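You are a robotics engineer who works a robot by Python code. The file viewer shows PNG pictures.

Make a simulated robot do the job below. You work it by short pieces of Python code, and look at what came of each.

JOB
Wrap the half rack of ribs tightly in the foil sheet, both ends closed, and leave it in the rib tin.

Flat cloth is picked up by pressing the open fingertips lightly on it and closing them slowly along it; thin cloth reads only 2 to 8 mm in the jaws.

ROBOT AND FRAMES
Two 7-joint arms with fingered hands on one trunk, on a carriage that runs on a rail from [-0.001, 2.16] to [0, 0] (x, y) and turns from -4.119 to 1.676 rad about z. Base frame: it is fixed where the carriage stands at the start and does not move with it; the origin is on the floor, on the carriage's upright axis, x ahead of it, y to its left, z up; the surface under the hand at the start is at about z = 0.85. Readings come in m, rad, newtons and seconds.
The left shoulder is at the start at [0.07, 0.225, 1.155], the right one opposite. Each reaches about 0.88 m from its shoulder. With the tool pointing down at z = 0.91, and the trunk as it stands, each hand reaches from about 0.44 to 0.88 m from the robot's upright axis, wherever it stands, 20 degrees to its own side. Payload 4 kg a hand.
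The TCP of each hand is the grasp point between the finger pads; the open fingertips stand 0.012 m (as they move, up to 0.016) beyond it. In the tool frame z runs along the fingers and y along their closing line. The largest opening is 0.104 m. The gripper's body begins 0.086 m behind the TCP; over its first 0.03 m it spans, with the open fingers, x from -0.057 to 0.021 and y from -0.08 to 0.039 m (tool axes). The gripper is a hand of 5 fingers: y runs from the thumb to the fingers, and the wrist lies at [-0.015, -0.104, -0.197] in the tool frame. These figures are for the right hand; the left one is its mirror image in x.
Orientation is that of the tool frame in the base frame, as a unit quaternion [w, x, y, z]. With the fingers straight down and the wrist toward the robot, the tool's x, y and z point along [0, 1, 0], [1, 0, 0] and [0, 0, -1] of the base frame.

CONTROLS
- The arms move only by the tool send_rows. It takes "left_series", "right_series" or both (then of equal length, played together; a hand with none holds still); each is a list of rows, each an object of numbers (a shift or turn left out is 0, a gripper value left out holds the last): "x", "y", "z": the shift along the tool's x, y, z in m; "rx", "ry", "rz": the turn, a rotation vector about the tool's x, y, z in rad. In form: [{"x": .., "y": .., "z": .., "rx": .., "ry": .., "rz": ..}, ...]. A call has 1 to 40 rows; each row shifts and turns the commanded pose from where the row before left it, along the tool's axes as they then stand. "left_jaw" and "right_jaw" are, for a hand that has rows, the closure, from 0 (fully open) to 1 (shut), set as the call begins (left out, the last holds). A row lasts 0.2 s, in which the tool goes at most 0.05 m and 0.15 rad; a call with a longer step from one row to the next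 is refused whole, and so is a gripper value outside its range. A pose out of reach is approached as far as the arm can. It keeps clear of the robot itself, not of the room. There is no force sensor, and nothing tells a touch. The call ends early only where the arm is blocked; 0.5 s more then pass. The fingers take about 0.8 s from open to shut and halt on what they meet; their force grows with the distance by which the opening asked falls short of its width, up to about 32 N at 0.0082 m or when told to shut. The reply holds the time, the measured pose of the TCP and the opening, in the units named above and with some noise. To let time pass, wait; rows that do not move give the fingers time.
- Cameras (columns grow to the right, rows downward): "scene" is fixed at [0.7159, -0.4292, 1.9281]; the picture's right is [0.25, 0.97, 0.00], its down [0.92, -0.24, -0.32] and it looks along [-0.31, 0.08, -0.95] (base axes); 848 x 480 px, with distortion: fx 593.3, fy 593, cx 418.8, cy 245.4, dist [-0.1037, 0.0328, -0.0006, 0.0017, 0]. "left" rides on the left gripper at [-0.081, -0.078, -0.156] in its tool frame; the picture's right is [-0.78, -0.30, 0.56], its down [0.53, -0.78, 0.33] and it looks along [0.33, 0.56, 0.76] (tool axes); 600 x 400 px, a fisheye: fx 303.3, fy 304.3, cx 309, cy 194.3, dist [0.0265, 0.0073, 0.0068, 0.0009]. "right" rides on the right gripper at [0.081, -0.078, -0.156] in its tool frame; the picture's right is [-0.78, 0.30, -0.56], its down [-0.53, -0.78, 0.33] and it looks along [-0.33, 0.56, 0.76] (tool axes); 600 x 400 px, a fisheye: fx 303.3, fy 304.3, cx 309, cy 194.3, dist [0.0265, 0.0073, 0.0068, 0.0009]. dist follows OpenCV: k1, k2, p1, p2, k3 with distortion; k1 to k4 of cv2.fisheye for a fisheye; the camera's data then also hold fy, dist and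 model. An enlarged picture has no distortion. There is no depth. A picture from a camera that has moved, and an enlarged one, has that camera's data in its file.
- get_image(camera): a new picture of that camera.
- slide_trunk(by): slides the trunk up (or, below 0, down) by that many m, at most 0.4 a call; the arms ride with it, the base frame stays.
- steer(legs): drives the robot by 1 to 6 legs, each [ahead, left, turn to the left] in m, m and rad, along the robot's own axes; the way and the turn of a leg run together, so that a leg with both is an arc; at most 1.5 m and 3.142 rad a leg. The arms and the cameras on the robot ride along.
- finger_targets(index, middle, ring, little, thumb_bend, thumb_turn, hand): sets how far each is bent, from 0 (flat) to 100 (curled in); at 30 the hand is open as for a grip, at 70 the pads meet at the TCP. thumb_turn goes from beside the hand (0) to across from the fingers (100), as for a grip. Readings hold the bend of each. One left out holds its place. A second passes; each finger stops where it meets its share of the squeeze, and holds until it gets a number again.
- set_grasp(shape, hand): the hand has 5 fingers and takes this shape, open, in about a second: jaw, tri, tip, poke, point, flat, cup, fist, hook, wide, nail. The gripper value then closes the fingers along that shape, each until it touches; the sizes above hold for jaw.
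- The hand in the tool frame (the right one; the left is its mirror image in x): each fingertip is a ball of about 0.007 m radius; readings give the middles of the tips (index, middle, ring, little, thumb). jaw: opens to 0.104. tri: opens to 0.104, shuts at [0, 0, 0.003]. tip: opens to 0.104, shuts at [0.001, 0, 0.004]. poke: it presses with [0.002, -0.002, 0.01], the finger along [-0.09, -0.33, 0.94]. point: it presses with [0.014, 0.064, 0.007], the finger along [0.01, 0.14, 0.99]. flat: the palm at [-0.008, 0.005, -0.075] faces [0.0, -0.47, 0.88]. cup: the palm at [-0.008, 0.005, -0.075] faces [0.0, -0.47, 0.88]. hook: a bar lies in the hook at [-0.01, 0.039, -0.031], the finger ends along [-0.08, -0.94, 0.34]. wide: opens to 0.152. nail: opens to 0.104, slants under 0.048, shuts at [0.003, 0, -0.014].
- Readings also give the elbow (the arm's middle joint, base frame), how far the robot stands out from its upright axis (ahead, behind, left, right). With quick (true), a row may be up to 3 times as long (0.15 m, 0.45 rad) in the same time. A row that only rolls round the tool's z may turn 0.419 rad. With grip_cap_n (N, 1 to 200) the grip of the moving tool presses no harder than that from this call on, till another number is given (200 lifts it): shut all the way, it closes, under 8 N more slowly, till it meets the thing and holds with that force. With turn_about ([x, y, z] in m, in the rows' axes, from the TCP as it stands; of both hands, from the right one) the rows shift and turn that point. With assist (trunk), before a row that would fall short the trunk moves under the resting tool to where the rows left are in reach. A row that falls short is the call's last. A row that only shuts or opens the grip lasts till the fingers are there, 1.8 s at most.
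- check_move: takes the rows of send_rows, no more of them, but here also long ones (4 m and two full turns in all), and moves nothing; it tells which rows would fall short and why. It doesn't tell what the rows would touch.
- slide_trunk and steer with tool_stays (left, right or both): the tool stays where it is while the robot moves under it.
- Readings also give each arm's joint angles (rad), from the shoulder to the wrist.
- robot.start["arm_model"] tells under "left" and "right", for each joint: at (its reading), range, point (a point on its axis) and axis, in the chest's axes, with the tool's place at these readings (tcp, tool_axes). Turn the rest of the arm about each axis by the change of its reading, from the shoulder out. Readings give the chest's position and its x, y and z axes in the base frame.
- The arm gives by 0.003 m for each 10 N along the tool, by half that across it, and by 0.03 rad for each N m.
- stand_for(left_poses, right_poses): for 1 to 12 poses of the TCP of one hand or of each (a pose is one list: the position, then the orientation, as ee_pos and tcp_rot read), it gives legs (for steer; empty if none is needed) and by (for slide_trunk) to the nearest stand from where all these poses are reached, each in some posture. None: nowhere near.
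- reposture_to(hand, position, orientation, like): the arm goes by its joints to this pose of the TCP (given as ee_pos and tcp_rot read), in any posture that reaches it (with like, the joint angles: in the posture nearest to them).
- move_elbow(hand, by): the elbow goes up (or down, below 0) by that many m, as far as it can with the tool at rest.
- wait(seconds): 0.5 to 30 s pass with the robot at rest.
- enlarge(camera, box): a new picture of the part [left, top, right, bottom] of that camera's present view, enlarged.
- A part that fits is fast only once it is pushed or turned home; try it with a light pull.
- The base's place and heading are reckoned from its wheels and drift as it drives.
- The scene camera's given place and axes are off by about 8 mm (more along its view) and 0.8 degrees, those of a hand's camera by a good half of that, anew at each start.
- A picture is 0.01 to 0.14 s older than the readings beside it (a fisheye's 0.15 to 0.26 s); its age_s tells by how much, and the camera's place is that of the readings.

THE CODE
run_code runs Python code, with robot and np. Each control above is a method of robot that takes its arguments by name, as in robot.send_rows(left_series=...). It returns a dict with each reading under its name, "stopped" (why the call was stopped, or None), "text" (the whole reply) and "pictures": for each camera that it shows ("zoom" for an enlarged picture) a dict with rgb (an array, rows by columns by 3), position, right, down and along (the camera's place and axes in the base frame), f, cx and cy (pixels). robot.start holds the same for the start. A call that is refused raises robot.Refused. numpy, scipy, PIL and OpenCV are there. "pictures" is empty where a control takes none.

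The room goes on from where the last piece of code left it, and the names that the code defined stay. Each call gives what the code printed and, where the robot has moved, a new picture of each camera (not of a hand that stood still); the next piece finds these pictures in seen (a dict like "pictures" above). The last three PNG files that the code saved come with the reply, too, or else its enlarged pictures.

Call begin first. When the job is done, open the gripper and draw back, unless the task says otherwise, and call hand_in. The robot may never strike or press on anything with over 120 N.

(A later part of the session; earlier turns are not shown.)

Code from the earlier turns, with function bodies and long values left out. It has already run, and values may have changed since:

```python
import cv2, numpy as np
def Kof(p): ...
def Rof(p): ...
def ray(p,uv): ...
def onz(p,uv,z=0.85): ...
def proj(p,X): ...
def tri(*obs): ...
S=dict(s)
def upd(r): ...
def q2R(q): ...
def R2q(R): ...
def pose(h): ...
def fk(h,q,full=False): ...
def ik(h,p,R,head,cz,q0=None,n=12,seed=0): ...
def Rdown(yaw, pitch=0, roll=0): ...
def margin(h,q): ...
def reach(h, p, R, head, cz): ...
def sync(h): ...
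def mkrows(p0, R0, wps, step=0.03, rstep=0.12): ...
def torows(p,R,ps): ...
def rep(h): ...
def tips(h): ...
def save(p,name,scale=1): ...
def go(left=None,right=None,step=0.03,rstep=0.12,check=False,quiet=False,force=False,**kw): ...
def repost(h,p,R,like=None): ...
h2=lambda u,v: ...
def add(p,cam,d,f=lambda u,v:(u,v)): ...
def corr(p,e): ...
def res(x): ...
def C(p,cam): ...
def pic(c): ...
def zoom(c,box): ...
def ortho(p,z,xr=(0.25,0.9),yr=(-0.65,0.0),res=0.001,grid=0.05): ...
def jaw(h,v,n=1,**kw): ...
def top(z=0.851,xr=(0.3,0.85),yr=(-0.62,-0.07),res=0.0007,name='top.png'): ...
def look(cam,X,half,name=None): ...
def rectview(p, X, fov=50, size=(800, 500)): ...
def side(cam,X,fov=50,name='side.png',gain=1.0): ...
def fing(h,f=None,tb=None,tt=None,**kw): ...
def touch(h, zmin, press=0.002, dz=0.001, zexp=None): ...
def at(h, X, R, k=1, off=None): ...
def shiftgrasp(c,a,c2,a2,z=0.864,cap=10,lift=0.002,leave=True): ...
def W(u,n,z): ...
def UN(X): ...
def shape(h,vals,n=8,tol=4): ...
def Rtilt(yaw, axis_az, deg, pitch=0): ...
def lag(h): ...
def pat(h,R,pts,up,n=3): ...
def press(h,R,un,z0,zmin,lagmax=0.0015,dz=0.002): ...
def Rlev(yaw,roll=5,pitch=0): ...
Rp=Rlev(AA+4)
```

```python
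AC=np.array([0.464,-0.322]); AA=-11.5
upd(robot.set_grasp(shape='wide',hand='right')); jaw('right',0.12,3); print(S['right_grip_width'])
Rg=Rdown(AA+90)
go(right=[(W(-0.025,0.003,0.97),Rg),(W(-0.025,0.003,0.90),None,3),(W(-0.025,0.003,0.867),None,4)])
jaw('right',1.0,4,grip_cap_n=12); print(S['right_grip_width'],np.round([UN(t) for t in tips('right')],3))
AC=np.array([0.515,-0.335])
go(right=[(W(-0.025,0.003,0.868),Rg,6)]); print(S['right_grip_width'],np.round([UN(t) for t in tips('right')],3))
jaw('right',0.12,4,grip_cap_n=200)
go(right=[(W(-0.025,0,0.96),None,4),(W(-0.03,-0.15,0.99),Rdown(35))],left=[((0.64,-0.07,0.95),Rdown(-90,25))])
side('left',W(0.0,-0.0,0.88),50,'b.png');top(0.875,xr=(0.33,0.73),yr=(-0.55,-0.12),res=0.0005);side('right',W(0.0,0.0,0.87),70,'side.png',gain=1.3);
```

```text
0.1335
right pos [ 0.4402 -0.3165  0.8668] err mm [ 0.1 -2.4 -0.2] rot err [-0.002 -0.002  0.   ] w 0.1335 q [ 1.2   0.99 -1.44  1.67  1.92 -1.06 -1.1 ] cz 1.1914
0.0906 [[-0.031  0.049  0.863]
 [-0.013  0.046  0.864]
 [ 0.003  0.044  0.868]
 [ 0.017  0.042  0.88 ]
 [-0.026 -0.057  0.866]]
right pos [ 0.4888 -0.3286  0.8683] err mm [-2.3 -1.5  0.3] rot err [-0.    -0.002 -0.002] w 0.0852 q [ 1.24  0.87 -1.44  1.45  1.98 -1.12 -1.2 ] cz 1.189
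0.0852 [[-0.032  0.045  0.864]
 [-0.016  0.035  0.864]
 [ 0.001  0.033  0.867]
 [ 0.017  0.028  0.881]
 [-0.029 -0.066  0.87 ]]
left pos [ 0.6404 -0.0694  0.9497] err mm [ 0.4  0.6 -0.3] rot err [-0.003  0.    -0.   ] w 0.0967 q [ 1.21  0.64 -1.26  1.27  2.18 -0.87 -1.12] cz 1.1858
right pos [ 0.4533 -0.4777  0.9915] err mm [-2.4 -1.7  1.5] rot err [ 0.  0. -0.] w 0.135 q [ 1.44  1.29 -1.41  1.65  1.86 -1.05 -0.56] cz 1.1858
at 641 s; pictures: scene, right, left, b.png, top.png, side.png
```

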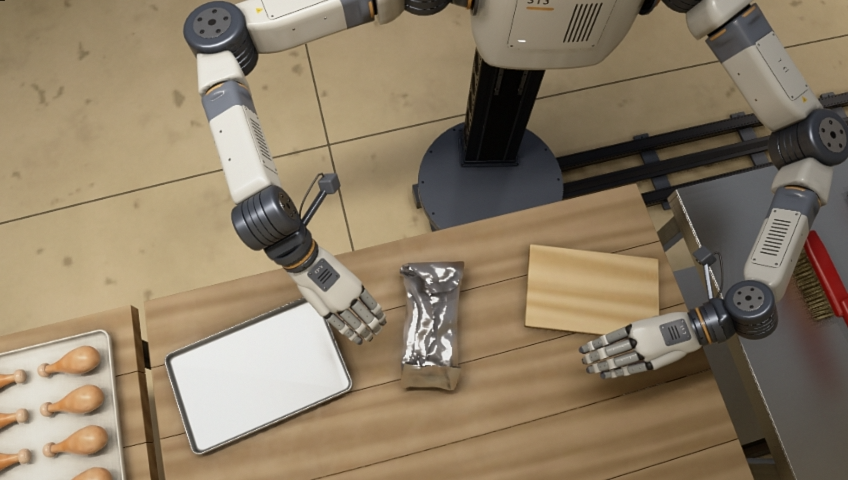

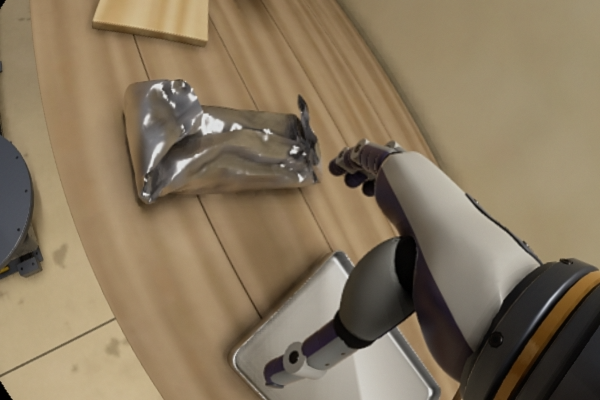

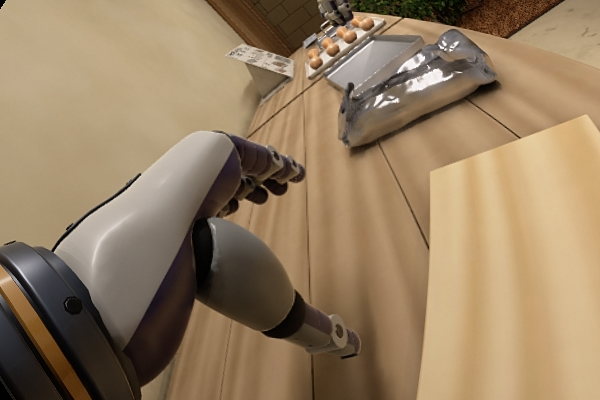

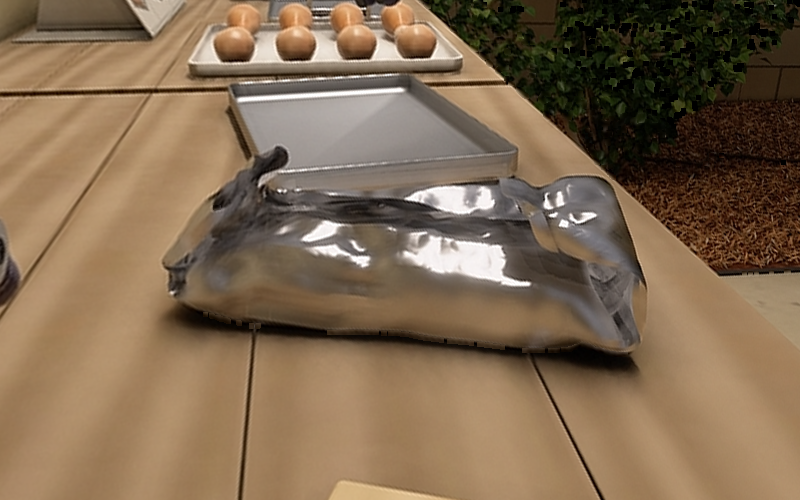

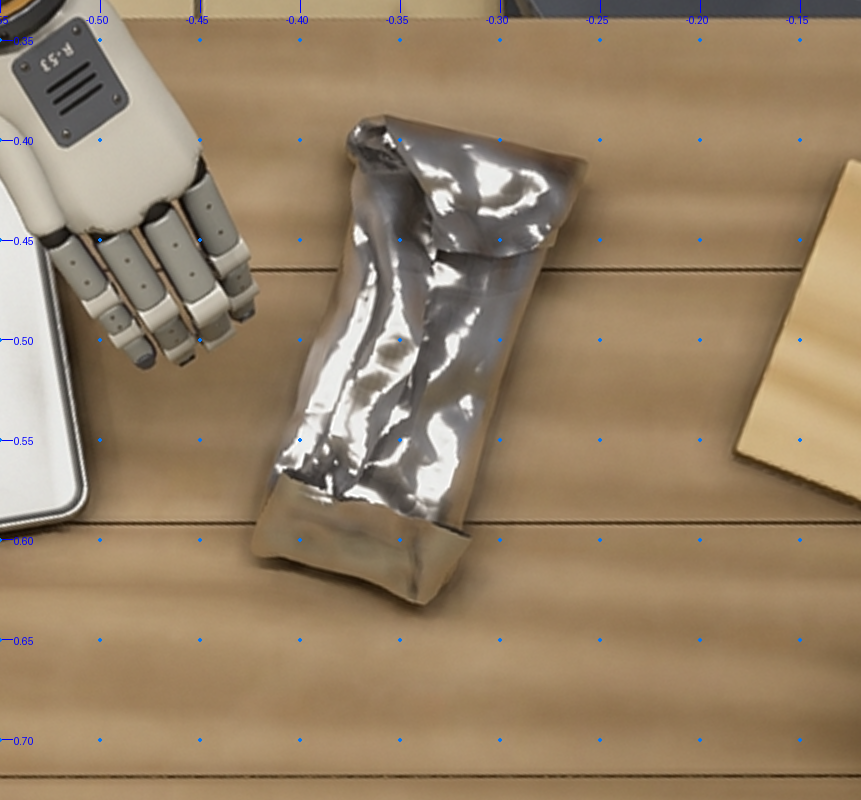

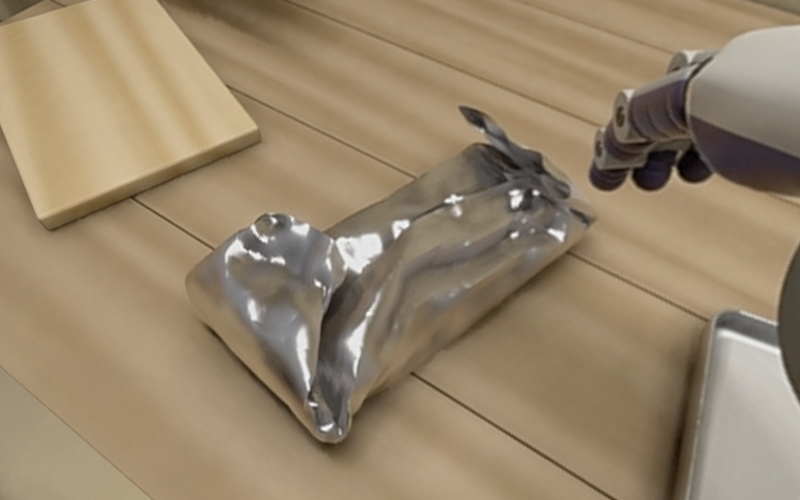

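```python
AC=np.array([0.51,-0.347]); AA=-16
shape('right',[50,50,50,50,20,0],n=4)
Rp=Rlev(AA)
go(right=[at('right',W(0.105,0,0.96),Rp)])
for n_ in (0.0,0.027,-0.025):
    pat('right',Rp,[(0.105,n_,0.93),(0.088,n_,0.908),(0.073,n_,0.895),(0.07,n_,0.889)],(0.072,n_,0.93),n=2)
go(right=[at('right',W(0.03,-0.16,0.99),Rdown(35))])
side('left',W(0.0,-0.0,0.88),50,'b.png');top(0.875,xr=(0.33,0.73),yr=(-0.55,-0.12),res=0.0005);
```

```text
right 3 [50.0, 50.0, 50.0, 50.0, 24.0, 1.0] [[0.0063, 0.0341, 0.0042], [-0.0107, 0.0325, 0.0028], [-0.027, 0.0338, 0.0], [-0.0422, 0.0354, -0.0127], [0.1081, -0.0368, -0.0836]]
right pos [ 0.5816 -0.3554  0.9654] err mm [-1.   1.6  1.7] rot err [-0.004  0.001  0.001] w 0.1371 q [ 1.5   0.84 -1.54  1.68  1.03 -1.11  1.04] cz 1.1838
pat (0.07, 0.0, 0.889) lag [ 0.5 -0.3  5.9] tips [[0.072, 0.017, 0.895], [0.073, -0.0, 0.896], [0.073, -0.016, 0.897]]
pat (0.07, 0.027, 0.889) lag [-1.7 -2.1  4. ] tips [[0.07, 0.041, 0.895], [0.069, 0.024, 0.896], [0.07, 0.008, 0.897]]
pat (0.07, -0.025, 0.889) lag [-0.8  1.4  3.9] tips [[0.07, -0.007, 0.895], [0.072, -0.024, 0.893], [0.07, -0.041, 0.896]]
right pos [ 0.4611 -0.5201  0.9947] err mm [-0.  -1.2  0.5] rot err [-0.001 -0.002  0.006] w 0.1372 q [ 1.44  1.26 -1.39  1.49  1.93 -1.1  -0.7 ] cz 1.1908
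at 662 s; pictures: scene, right, b.png, top.png
```

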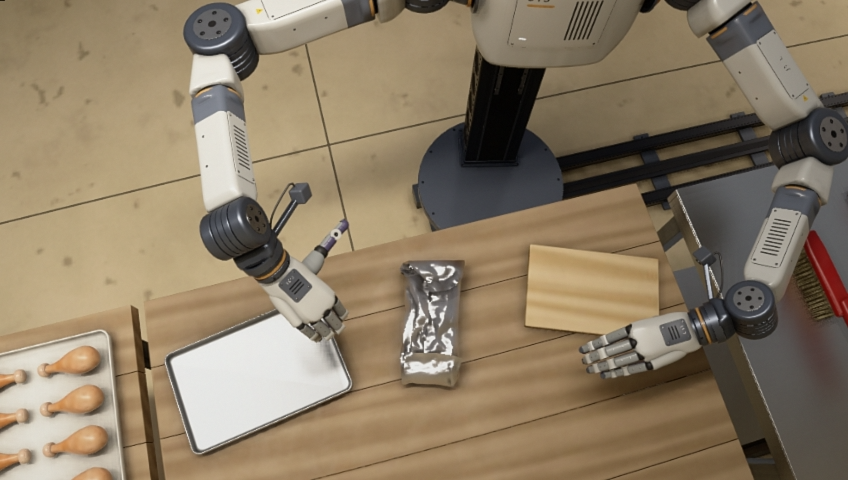

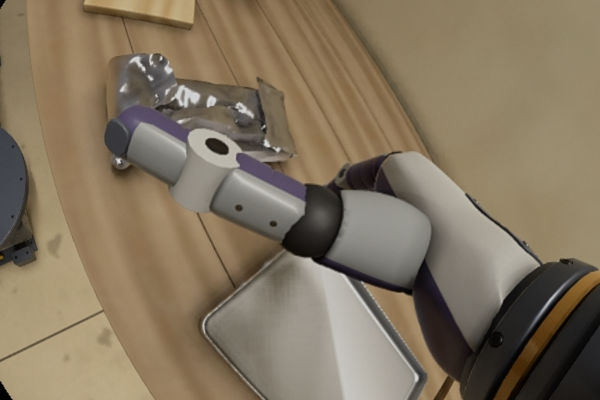

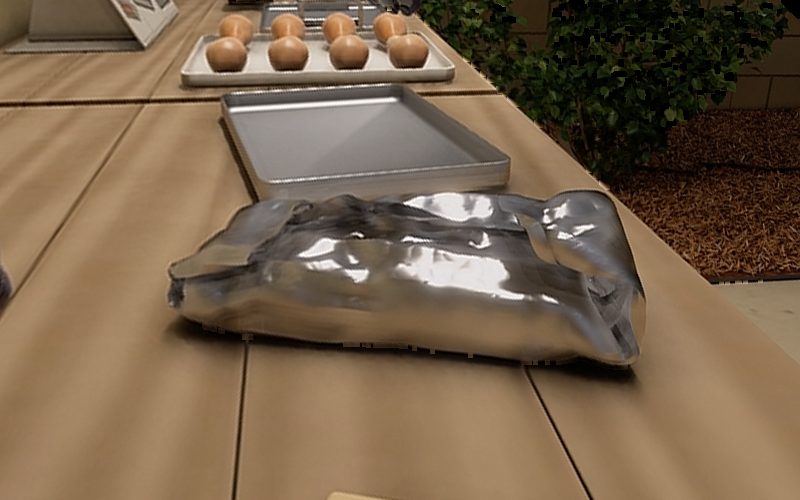

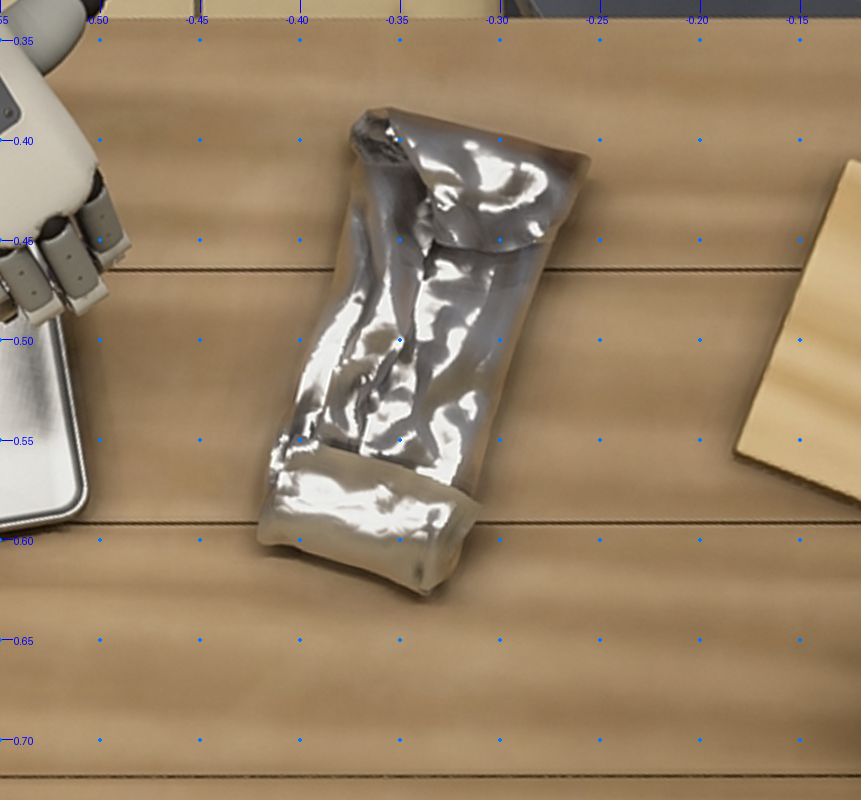

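```python
AC=np.array([0.507,-0.345]); AA=-15.5
Rp=Rlev(AA+3)
go(right=[at('right',W(-0.10,-0.05,0.96),Rp),at('right',W(-0.14,0,0.93),Rp)])
for n_ in (0.0,):
    pat('right',Rp,[(-0.14,n_,0.90),(-0.138,n_,0.872),(-0.108,n_,0.872)],(-0.125,n_,0.92),n=3)
for n_ in (0.003,0.03,-0.026):
    pat('right',Rp,[(-0.105,n_,0.93),(-0.095,n_,0.905),(-0.08,n_,0.895),(-0.078,n_,0.89)],(-0.078,n_,0.925),n=2)
go(right=[at('right',W(0.0,-0.16,0.99),Rdown(35))])
side('left',W(0.0,-0.0,0.88),50,'b.png');top(0.875,xr=(0.33,0.73),yr=(-0.55,-0.12),res=0.0005);
```

```text
right hand would fall short: row 10 (row 10: joint 4 at its end (1 is at the shoulder); short by 0.024 m and 0.0 rad; the last pose is in reach with the trunk moved by 0.05 m; with assist the robot looks for a place from which the rows are in reach)
right fingertips at the last pose, as now bent (base frame): [[0.375, -0.293, 0.932], [0.371, -0.309, 0.93], [0.368, -0.325, 0.933], [0.366, -0.341, 0.945], [0.327, -0.186, 1.028]]
Traceback (most recent call last):
  File "code94", line 4, in <module>
    go(right=[at('right',W(-0.10,-0.05,0.96),Rp),at('right',W(-0.14,0,0.93),Rp)])
    ~~^^^^^^^^^^^^^^^^^^^^^^^^^^^^^^^^^^^^^^^^^^^^^^^^^^^^^^^^^^^^^^^^^^^^^^^^^^^
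  File "code6", line 14, in go
    print(c['text']); raise RuntimeError('would fall short')
                      ^^^^^^^^^^^^^^^^^^^^^^^^^^^^^^^^^^^^^^
RuntimeError: would fall short
at 664 s; pictures: scene
```

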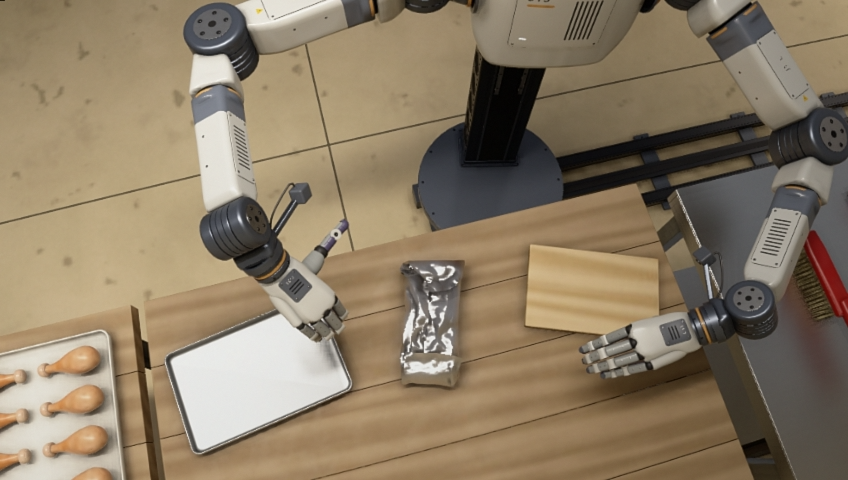

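```python
r=upd(robot.slide_trunk(by=0.09,tool_stays='both')); print(S['chest position'],r['stopped']); sync('left');sync('right')
go(right=[at('right',W(-0.10,-0.05,0.95),Rp),at('right',W(-0.14,0,0.92),Rp)])
pat('right',Rp,[(-0.14,0,0.90),(-0.138,0,0.872),(-0.108,0,0.872)],(-0.125,0,0.92),n=3)
side('left',W(0.0,-0.0,0.88),50,'a.png')
for n_ in (0.003,0.03,-0.026):
    pat('right',Rp,[(-0.105,n_,0.93),(-0.095,n_,0.905),(-0.08,n_,0.895),(-0.078,n_,0.89)],(-0.078,n_,0.925),n=2)
go(right=[at('right',W(0.0,-0.16,0.99),Rdown(35))])
side('left',W(0.0,-0.0,0.88),50,'b.png');top(0.875,xr=(0.33,0.73),yr=(-0.55,-0.12),res=0.0005);
```

```text
[-0.0002, 0.0003, 1.2774] None
right pos [ 0.3418 -0.2894  0.9272] err mm [-0.2  0.5  2. ] rot err [-0.005  0.002 -0.003] w 0.1372 q [ 1.01  1.18 -1.63  2.41  0.33 -1.17  1.53] cz 1.2795
pat (-0.108, 0, 0.872) lag [-0.2  1.2 -0.5] tips [[-0.108, 0.018, 0.873], [-0.11, 0.0, 0.872], [-0.107, -0.015, 0.874]]
pat (-0.078, 0.003, 0.89) lag [1.9 0.3 1.4] tips [[-0.076, 0.021, 0.893], [-0.078, 0.004, 0.893], [-0.075, -0.012, 0.894]]
pat (-0.078, 0.03, 0.89) lag [ 0.8 -0.7  1.5] tips [[-0.078, 0.047, 0.893], [-0.08, 0.029, 0.892], [-0.077, 0.014, 0.895]]
pat (-0.078, -0.026, 0.89) lag [ 0.9 -0.4  1. ] tips [[-0.078, -0.009, 0.894], [-0.079, -0.025, 0.892], [-0.075, -0.042, 0.895]]
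right pos [ 0.4302 -0.5095  0.9946] err mm [-0.6  0.7  0.9] rot err [-0.003 -0.005 -0.   ] w 0.137 q [ 1.31  1.33 -1.52  1.6   1.95 -0.85 -0.78] cz 1.2814
at 685 s; pictures: scene, right, a.png, b.png, top.png
```

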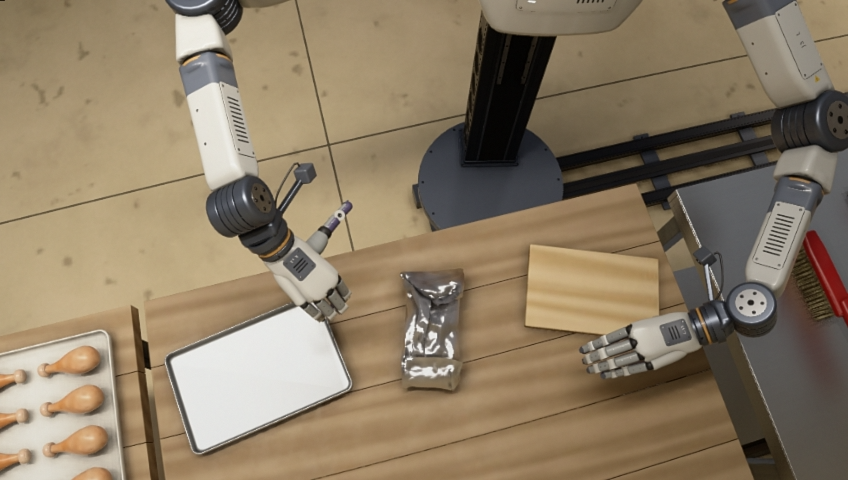

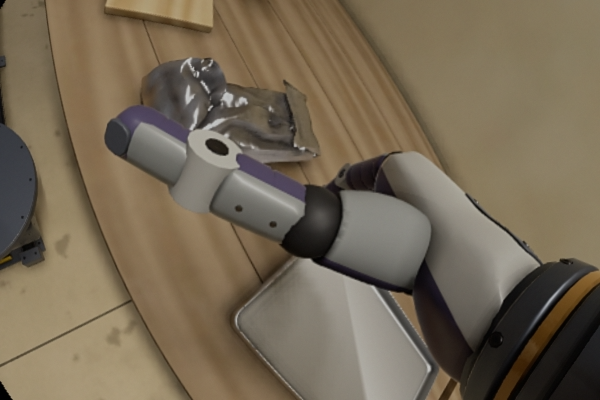

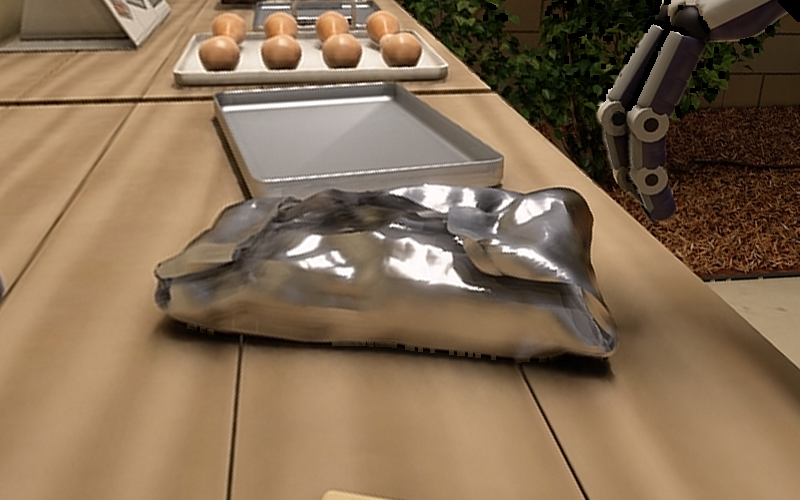

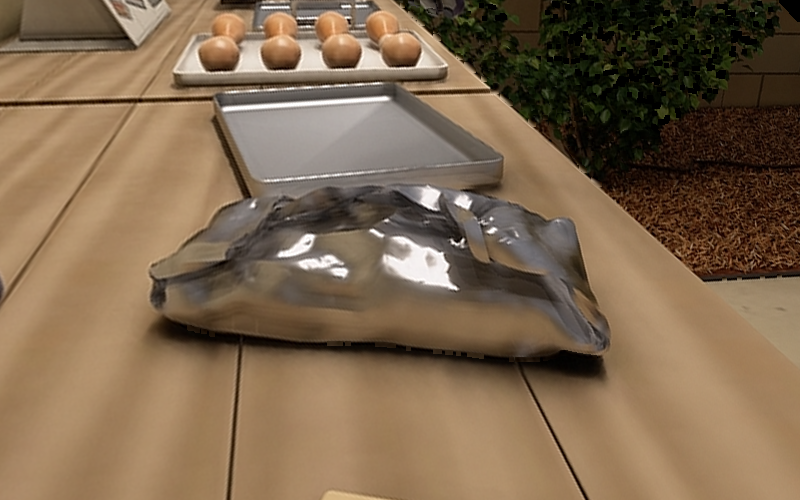

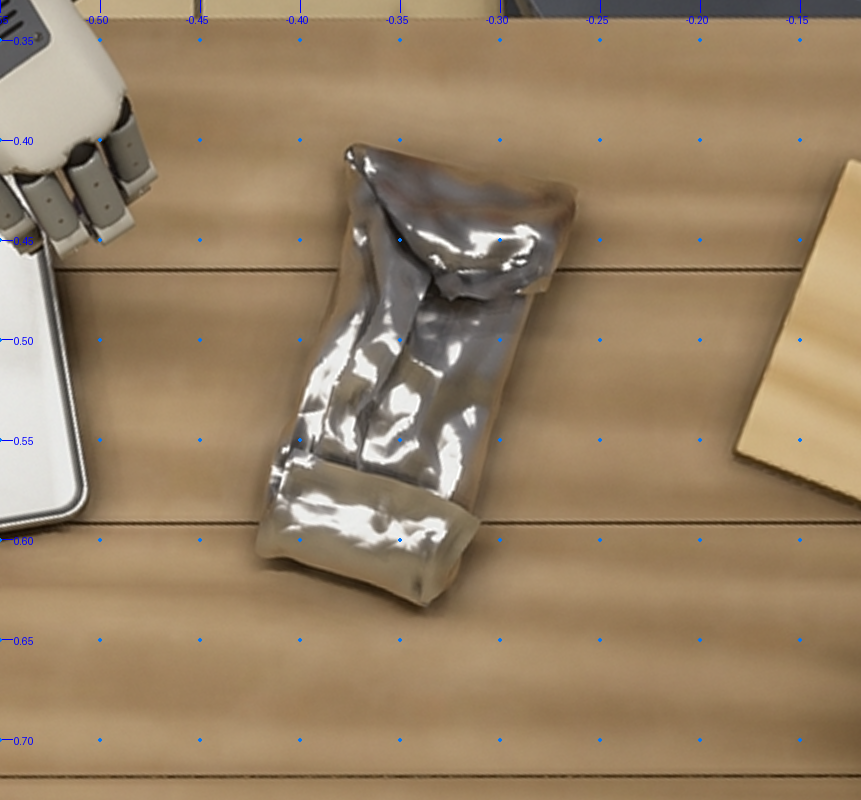

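```python
AC=np.array([0.517,-0.348]); AA=-16
Rp=Rlev(AA)
go(right=[at('right',W(0.0,-0.02,0.94),Rp)])
for u_,n_ in ((0.0,-0.02),(-0.03,-0.02),(0.028,-0.02),(0.028,0.02),(0.0,0.02),(-0.035,0.018),(-0.055,0.0)):
    pat('right',Rp,[(u_,n_,0.92),(u_,n_,0.90),(u_,n_,0.8905)],(u_,n_,0.92),n=2)
go(right=[at('right',W(-0.04,-0.10,0.97),Rdown(10)),((0.34,-0.42,0.96),Rdown(5,30))])
shape('right',[42,42,42,42,15,97],n=4)
side('left',W(0.0,-0.0,0.88),45,'b.png');top(0.875,xr=(0.33,0.73),yr=(-0.55,-0.12),res=0.0005);side('right',W(0.0,0.0,0.87),45,'side.png',gain=1.3);
```

```text
right pos [ 0.4834 -0.3514  0.9457] err mm [ 1.6 -2.9  1.1] rot err [-0.003 -0.003 -0.003] w 0.137 q [ 1.24  1.03 -1.62  1.97  0.67 -1.    1.31] cz 1.281
pat (0.0, -0.02, 0.8905) lag [ 1.7 -1.1  4.2] tips [[0.001, -0.005, 0.896], [-0.0, -0.021, 0.895], [0.003, -0.038, 0.898]]
pat (-0.03, -0.02, 0.8905) lag [ 0.3 -1.3  3.4] tips [[-0.03, -0.004, 0.897], [-0.029, -0.021, 0.894], [-0.028, -0.037, 0.898]]
pat (0.028, -0.02, 0.8905) lag [ 1.5 -2.9  2.5] tips [[0.028, -0.006, 0.895], [0.03, -0.022, 0.895], [0.03, -0.039, 0.897]]
pat (0.028, 0.02, 0.8905) lag [ 2.1 -3.4  2.9] tips [[0.03, 0.033, 0.895], [0.03, 0.017, 0.894], [0.032, 0.0, 0.897]]
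pat (0.0, 0.02, 0.8905) lag [ 0.4 -1.4  2.8] tips [[0.0, 0.035, 0.895], [-0.0, 0.019, 0.895], [0.002, 0.002, 0.897]]
pat (-0.035, 0.018, 0.8905) lag [ 2.3 -0.5  3.1] tips [[-0.033, 0.035, 0.896], [-0.032, 0.018, 0.895], [-0.031, 0.002, 0.897]]
pat (-0.055, 0.0, 0.8905) lag [-0.  -2.5  2.8] tips [[-0.055, 0.015, 0.895], [-0.055, -0.002, 0.895], [-0.054, -0.018, 0.897]]
right pos [ 0.3397 -0.4201  0.9628] err mm [-0.3 -0.1  2.8] rot err [-0.002  0.007  0.   ] w 0.137 q [ 1.19  1.68 -1.98  2.26 -0.93 -0.42  2.18] cz 1.2746
right 2 [42.0, 42.0, 42.0, 42.0, 7.0, 96.0] [[0.0061, 0.0431, 0.0042], [-0.0114, 0.0427, 0.0039], [-0.027, 0.0443, 0.0], [-0.0415, 0.0459, -0.0145], [0.0069, -0.0713, -0.0038]]
at 715 s; pictures: scene, right, b.png, top.png, side.png
```

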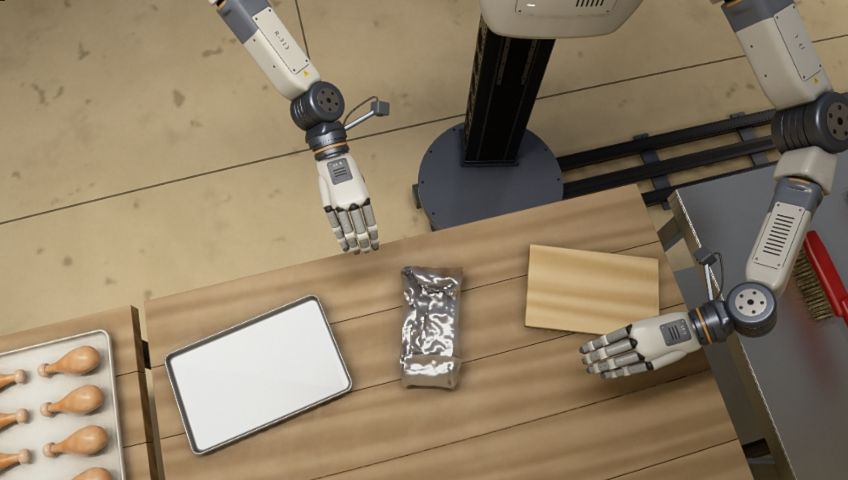

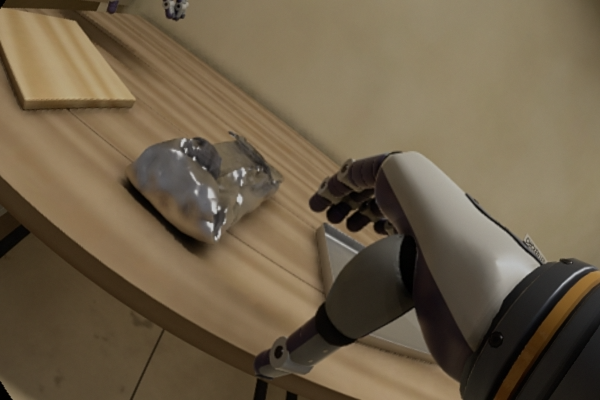

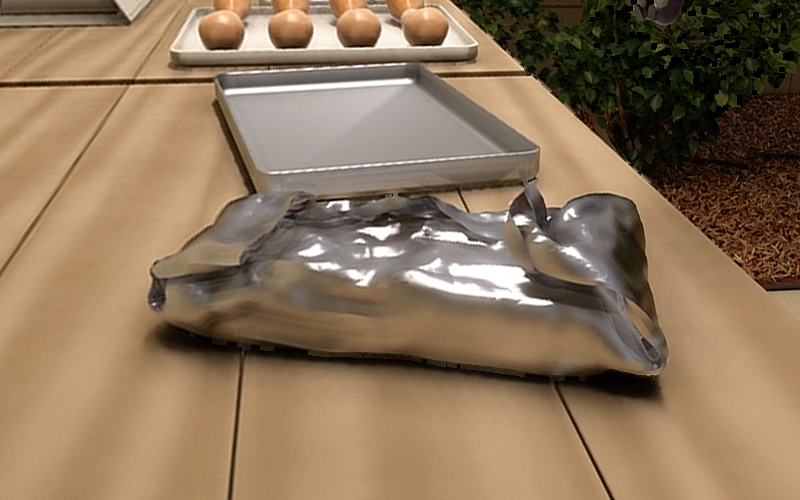

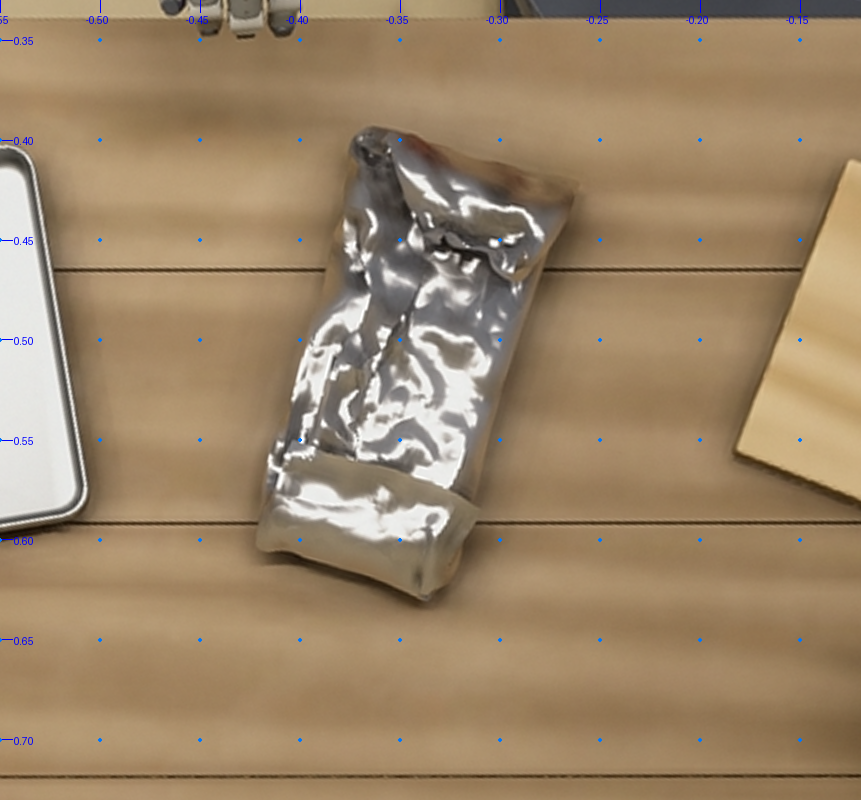

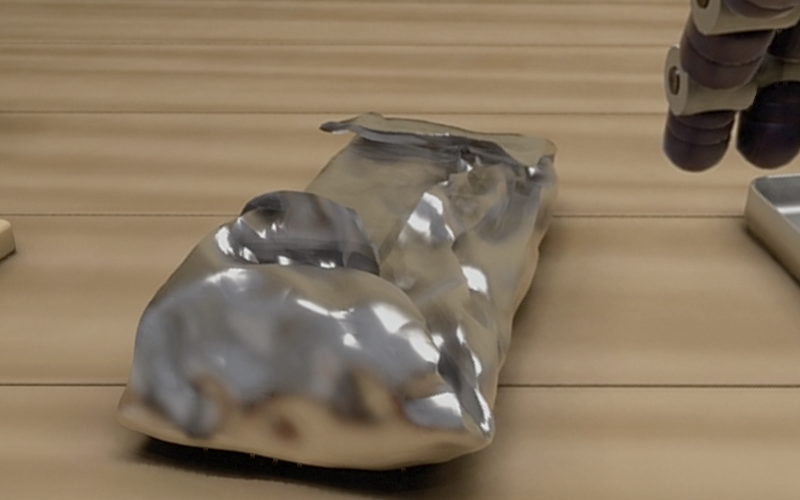

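```python
go(right=[((0.45,-0.40,1.0),Rdown(-10,25))])
upd(robot.set_grasp(shape='flat',hand='right')); upd(robot.wait(seconds=1)); print(S['right_bend'],S['right_fingertips'])
Rf=Rdown(AA,28); palm=np.array([-0.008,0.005,-0.075])
print((np.array(S['right_fingertips'])-palm)@Rf.T)
go(right=[at('right',W(-0.05,0,0.96),Rf,off=palm)])
print(S['right_elbow'])
side('left',W(-0.04,-0.0,0.93),65,'b.png');
```

```text
right pos [ 0.4487 -0.3994  1.0008] err mm [-1.3  0.6  0.8] rot err [-0.004  0.002 -0.002] w 0.0999 q [ 1.28  1.33 -1.76  2.24  0.02 -0.86  1.57] cz 1.2746
[0.0, 0.0, 0.0, 3.0, 32.0, 0.0] [[0.0117, 0.0962, -0.0238], [-0.0109, 0.1066, -0.02], [-0.0324, 0.0972, -0.0234], [-0.0536, 0.0727, -0.033], [0.0409, 0.0569, -0.0465]]
[[ 0.1059 -0.0099 -0.0024]
 [ 0.1103 -0.0346 -0.0009]
 [ 0.0948 -0.0526 -0.0023]
 [ 0.0638 -0.0657 -0.0053]
 [ 0.0704  0.0307 -0.0008]]
right pos [ 0.4978 -0.3353  0.8935] err mm [-2.9 -0.3  2.1] rot err [-0.004 -0.004  0.001] w 0.0 q [ 1.07  0.92 -1.82  1.97 -0.28 -1.14  1.87] cz 1.2751
[0.1482, -0.5282, 1.1636]
at 722 s; pictures: scene, right, b.png
```

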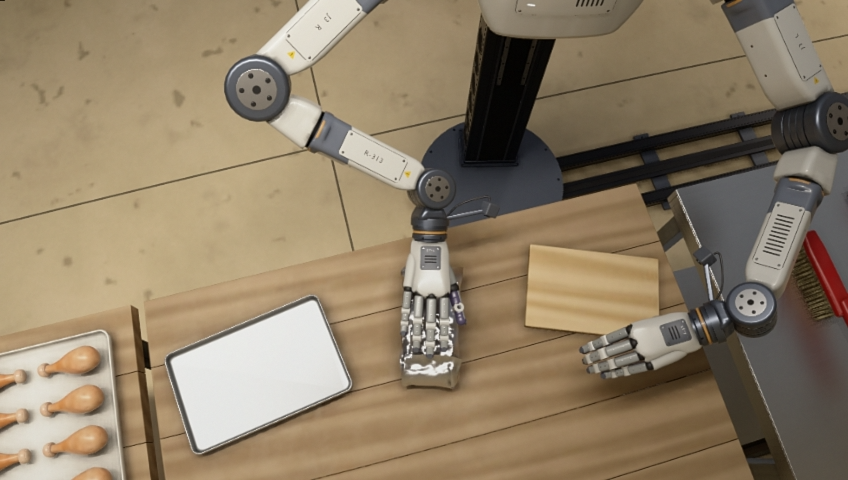

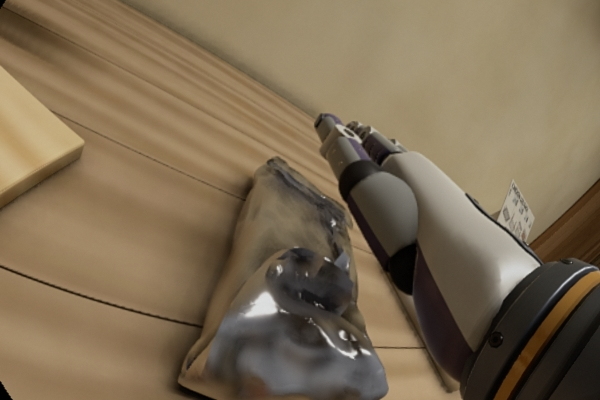

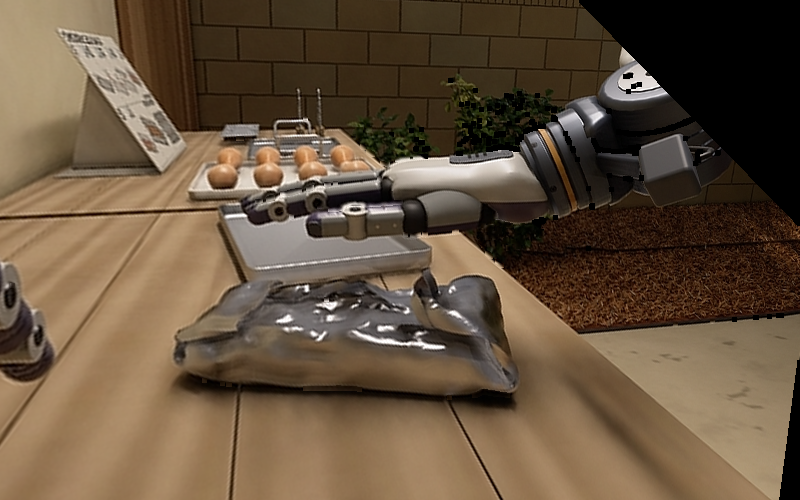

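```python
def palmpress(R,pts,zmin,lagmax=0.004):
    go(right=[at('right',W(*p),R,off=palm)+(3,) for p in pts],quiet=True)
    u_,n_,z=pts[-1]; e0=0.001
    while z>zmin:
        z-=0.003; go(right=[at('right',W(u_,n_,z),R,off=palm)],quiet=True)
        p,Rm=pose('right'); zp=(p+Rm@palm)[2]
        if zp-z-e0>lagmax: break
    print('palm cmd %.3f meas %.3f'%(z,zp),'tips z',np.round(tips('right')[:,2],3),S['right_bend'])
    return z
z=palmpress(Rf,[(-0.075,0,0.945),(-0.07,0,0.922),(-0.04,0,0.905),(-0.038,0,0.90)],0.884)
a=side('left',W(-0.02,-0.0,0.89),55,'a.png')
go(right=[at('right',W(-0.038,0,0.96),Rf,off=palm)+(3,)])
side('left',W(0.0,-0.0,0.88),45,'b.png');side('right',W(0.0,0.0,0.87),70,'side.png',gain=1.3);
```

```text
palm cmd 0.888 meas 0.896 tips z [0.894 0.895 0.894 0.892 0.895] [0.0, 0.0, 0.0, 1.0, 32.0, 0.0]
right pos [ 0.5113 -0.34    0.8918] err mm [-1.  -1.7  0.4] rot err [-0.001 -0.001  0.003] w 0.0 q [ 1.09  0.9  -1.82  1.93 -0.26 -1.11  1.87] cz 1.274
at 733 s; pictures: scene, right, a.png, b.png, side.png
```

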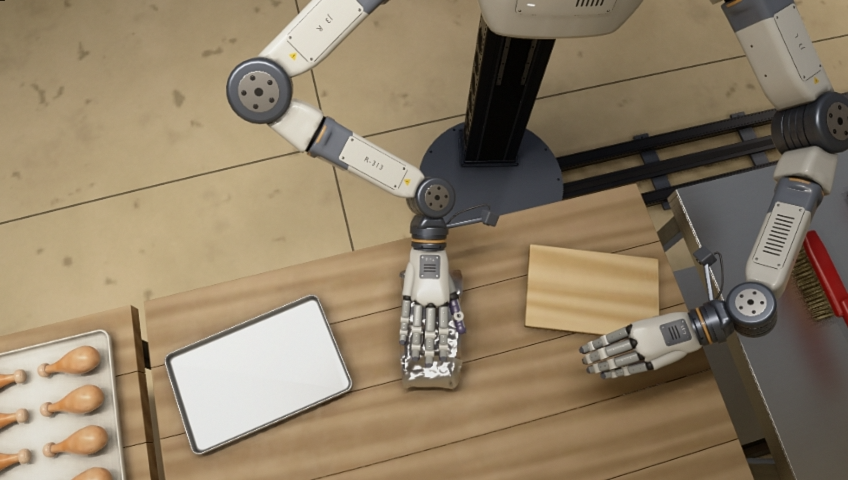

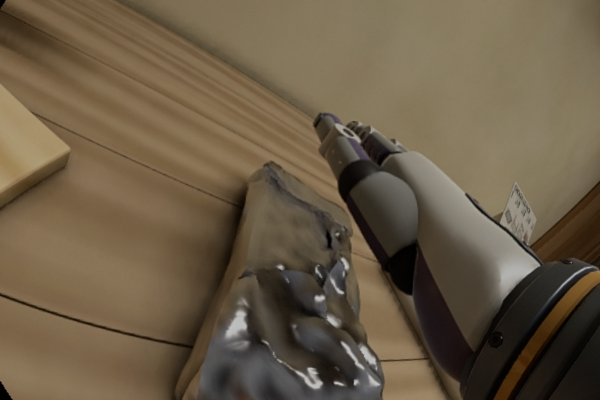

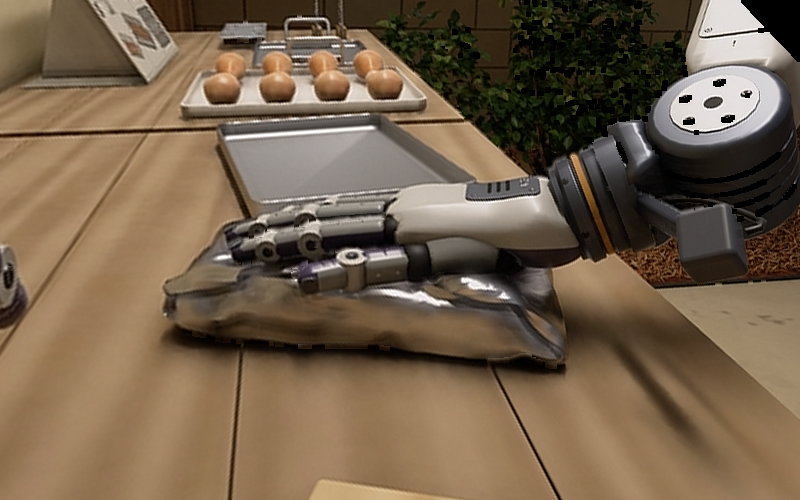

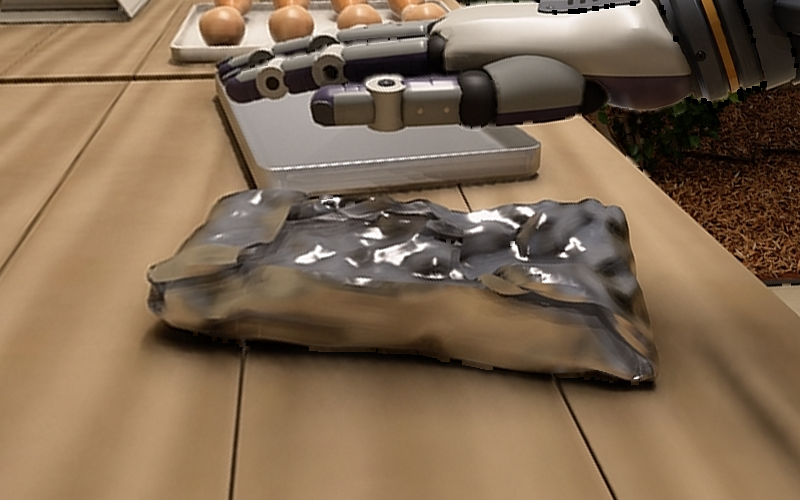

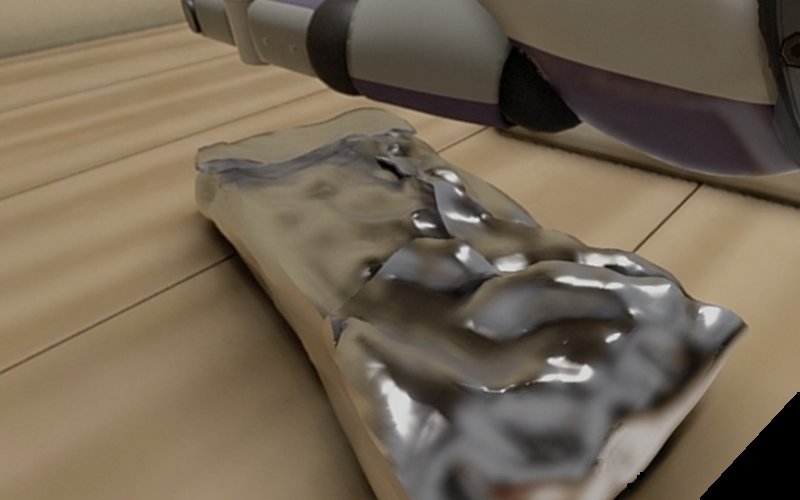

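```python
go(right=[((0.46,-0.40,1.0),Rdown(0,10)),((0.42,-0.50,1.02),Rdown(45,0))])
r=upd(robot.slide_trunk(by=-0.08,tool_stays='both')); print(S['chest position'],r['stopped']); sync('left');sync('right')
upd(robot.set_grasp(shape='wide',hand='right')); jaw('right',0.14,3); print(S['right_grip_width'],S['right_fingertips'])
top(0.872,xr=(0.33,0.73),yr=(-0.55,-0.12),res=0.0005);side('right',W(0.0,0.0,0.87),55,'side.png',gain=1.3);
```

```text
right pos [ 0.4193 -0.5025  1.0205] err mm [-0.7 -2.5  0.5] rot err [-0.001 -0.002 -0.   ] w 0.0 q [ 1.68  1.33 -1.89  1.59  2.13 -0.93 -0.99] cz 1.2789
[0.0004, 0.0003, 1.2014] None
0.1318 [[0.0059, 0.0722, -0.0063], [-0.0112, 0.0731, -0.005], [-0.0278, 0.0734, -0.0081], [-0.043, 0.0691, -0.0284], [0.0001, -0.0731, -0.0058]]
at 744 s; pictures: scene, right, top.png, side.png
```

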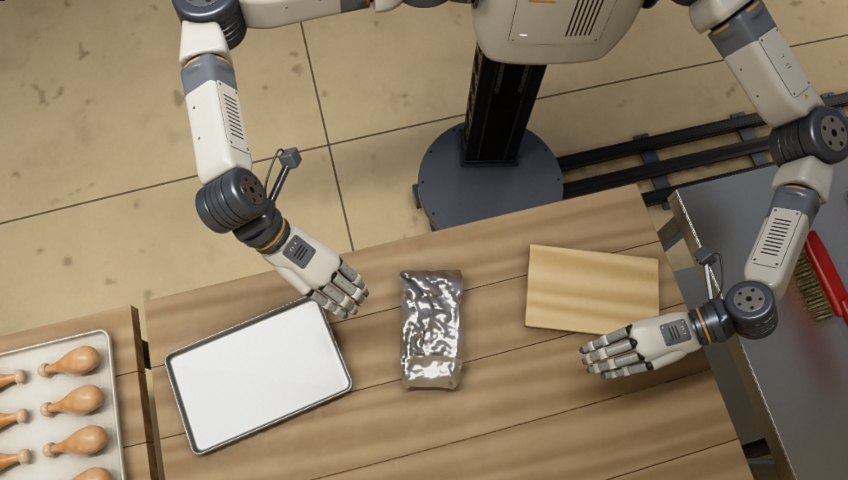

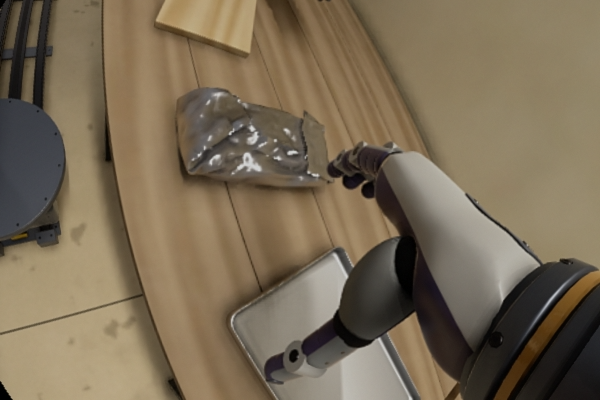

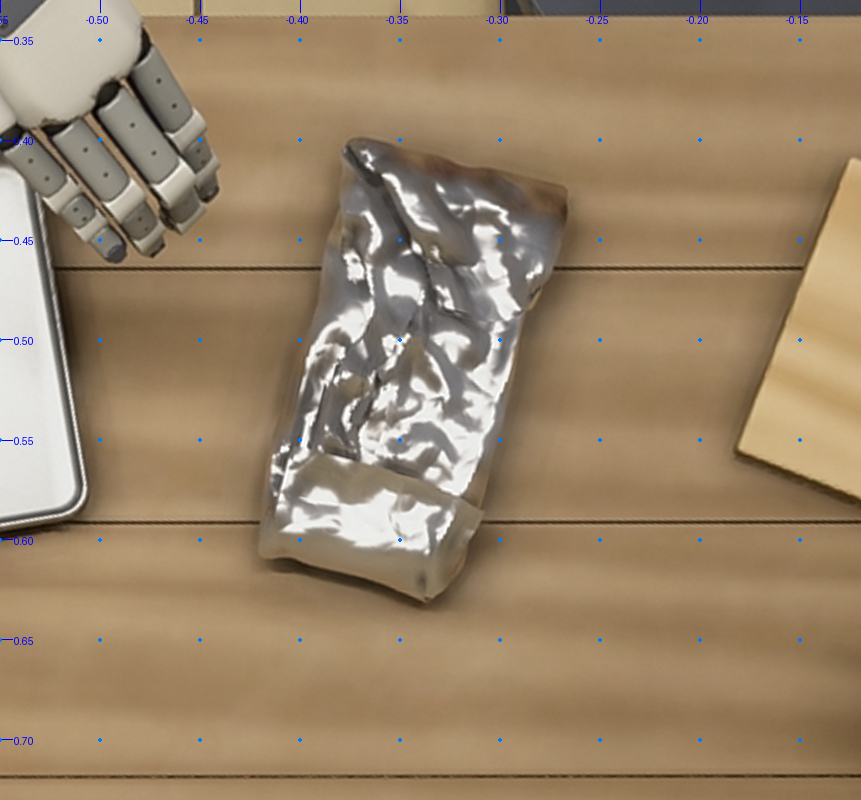

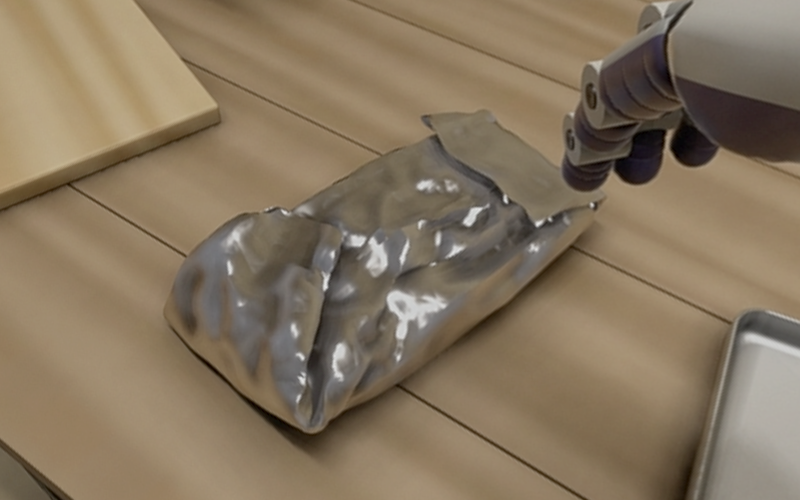

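```python
rep('right'); rep('left')
print(AC,AA)
```

```text
right pos [ 0.4188 -0.5018  1.0212] err mm [ 0.   0.1 -0.5] rot err [-0.001  0.003 -0.   ] w 0.1318 q [ 1.82  1.35 -1.81  1.61  2.1  -1.11 -0.87] cz 1.2015
left pos [ 0.6408 -0.0683  0.9487] err mm [-0.2 -0.1 -0.7] rot err [0. 0. 0.] w 0.0967 q [ 1.17  0.63 -1.25  1.25  2.18 -0.87 -1.14] cz 1.2015
[ 0.517 -0.348] -16
at 744 s; pictures: none, as the robot has not moved
```

```python
AC=np.array([0.515,-0.347]);AA=-14.5
p=top(z=0.875,xr=(0.3,0.75),yr=(-0.88,-0.2),res=0.0007)
v=side('left',W(0,0,0.87),55,'side.png',1.2)
print(S['text'][:2500])
```

```text
t: 742.6
left_ee_pos: [0.6408, -0.0683, 0.9487]
left_tcp_rot: [0.218, 0.976, 0.0, 0.0]
left_grip_width: 0.0967
left_shape: jaw
left_bend: [30.0, 30.0, 30.0, 34.0, 34.0, 97.0]
left_fingertips: [[-0.0065, 0.0585, 0.0027], [0.0109, 0.0597, 0.0044], [0.0277, 0.0599, -0.0001], [0.042, 0.0544, -0.0169], [-0.0002, -0.0598, 0.0026]]
left_joint angles: [1.173, 0.632, -1.246, 1.255, 2.18, -0.871, -1.145]
left_elbow: [0.42, 0.3243, 1.0976]
right_ee_pos: [0.4188, -0.5018, 1.0212]
right_tcp_rot: [0.001, 0.384, 0.923, -0.001]
right_grip_width: 0.1318
right_shape: wide
right_bend: [23.0, 22.0, 21.0, 13.0, 0.0, 100.0]
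right_fingertips: [[0.0059, 0.0722, -0.0063], [-0.0112, 0.0731, -0.005], [-0.0278, 0.0734, -0.0081], [-0.043, 0.0691, -0.0284], [0.0001, -0.0731, -0.0058]]
right_joint angles: [1.815, 1.349, -1.813, 1.609, 2.1, -1.108, -0.871]
right_elbow: [0.0356, -0.5735, 1.2188]
right joints allow a turn about the tool's z of: [3.491, -2.269]
trunk travel left (down, up): [-0.694, 0.246]
robot x, y, heading: [0.0021, -0.0001, -0.223]
stands out: [0.698, 0.655, 2.348, 0.613]
chest position: [0.0003, 0.0003, 1.2015]
chest axes: [[0.9748, -0.223, 0.0], [0.223, 0.9748, 0.0], [0.0, 0.0, 1.0]]
at 747 s; pictures: top.png, side.png
```

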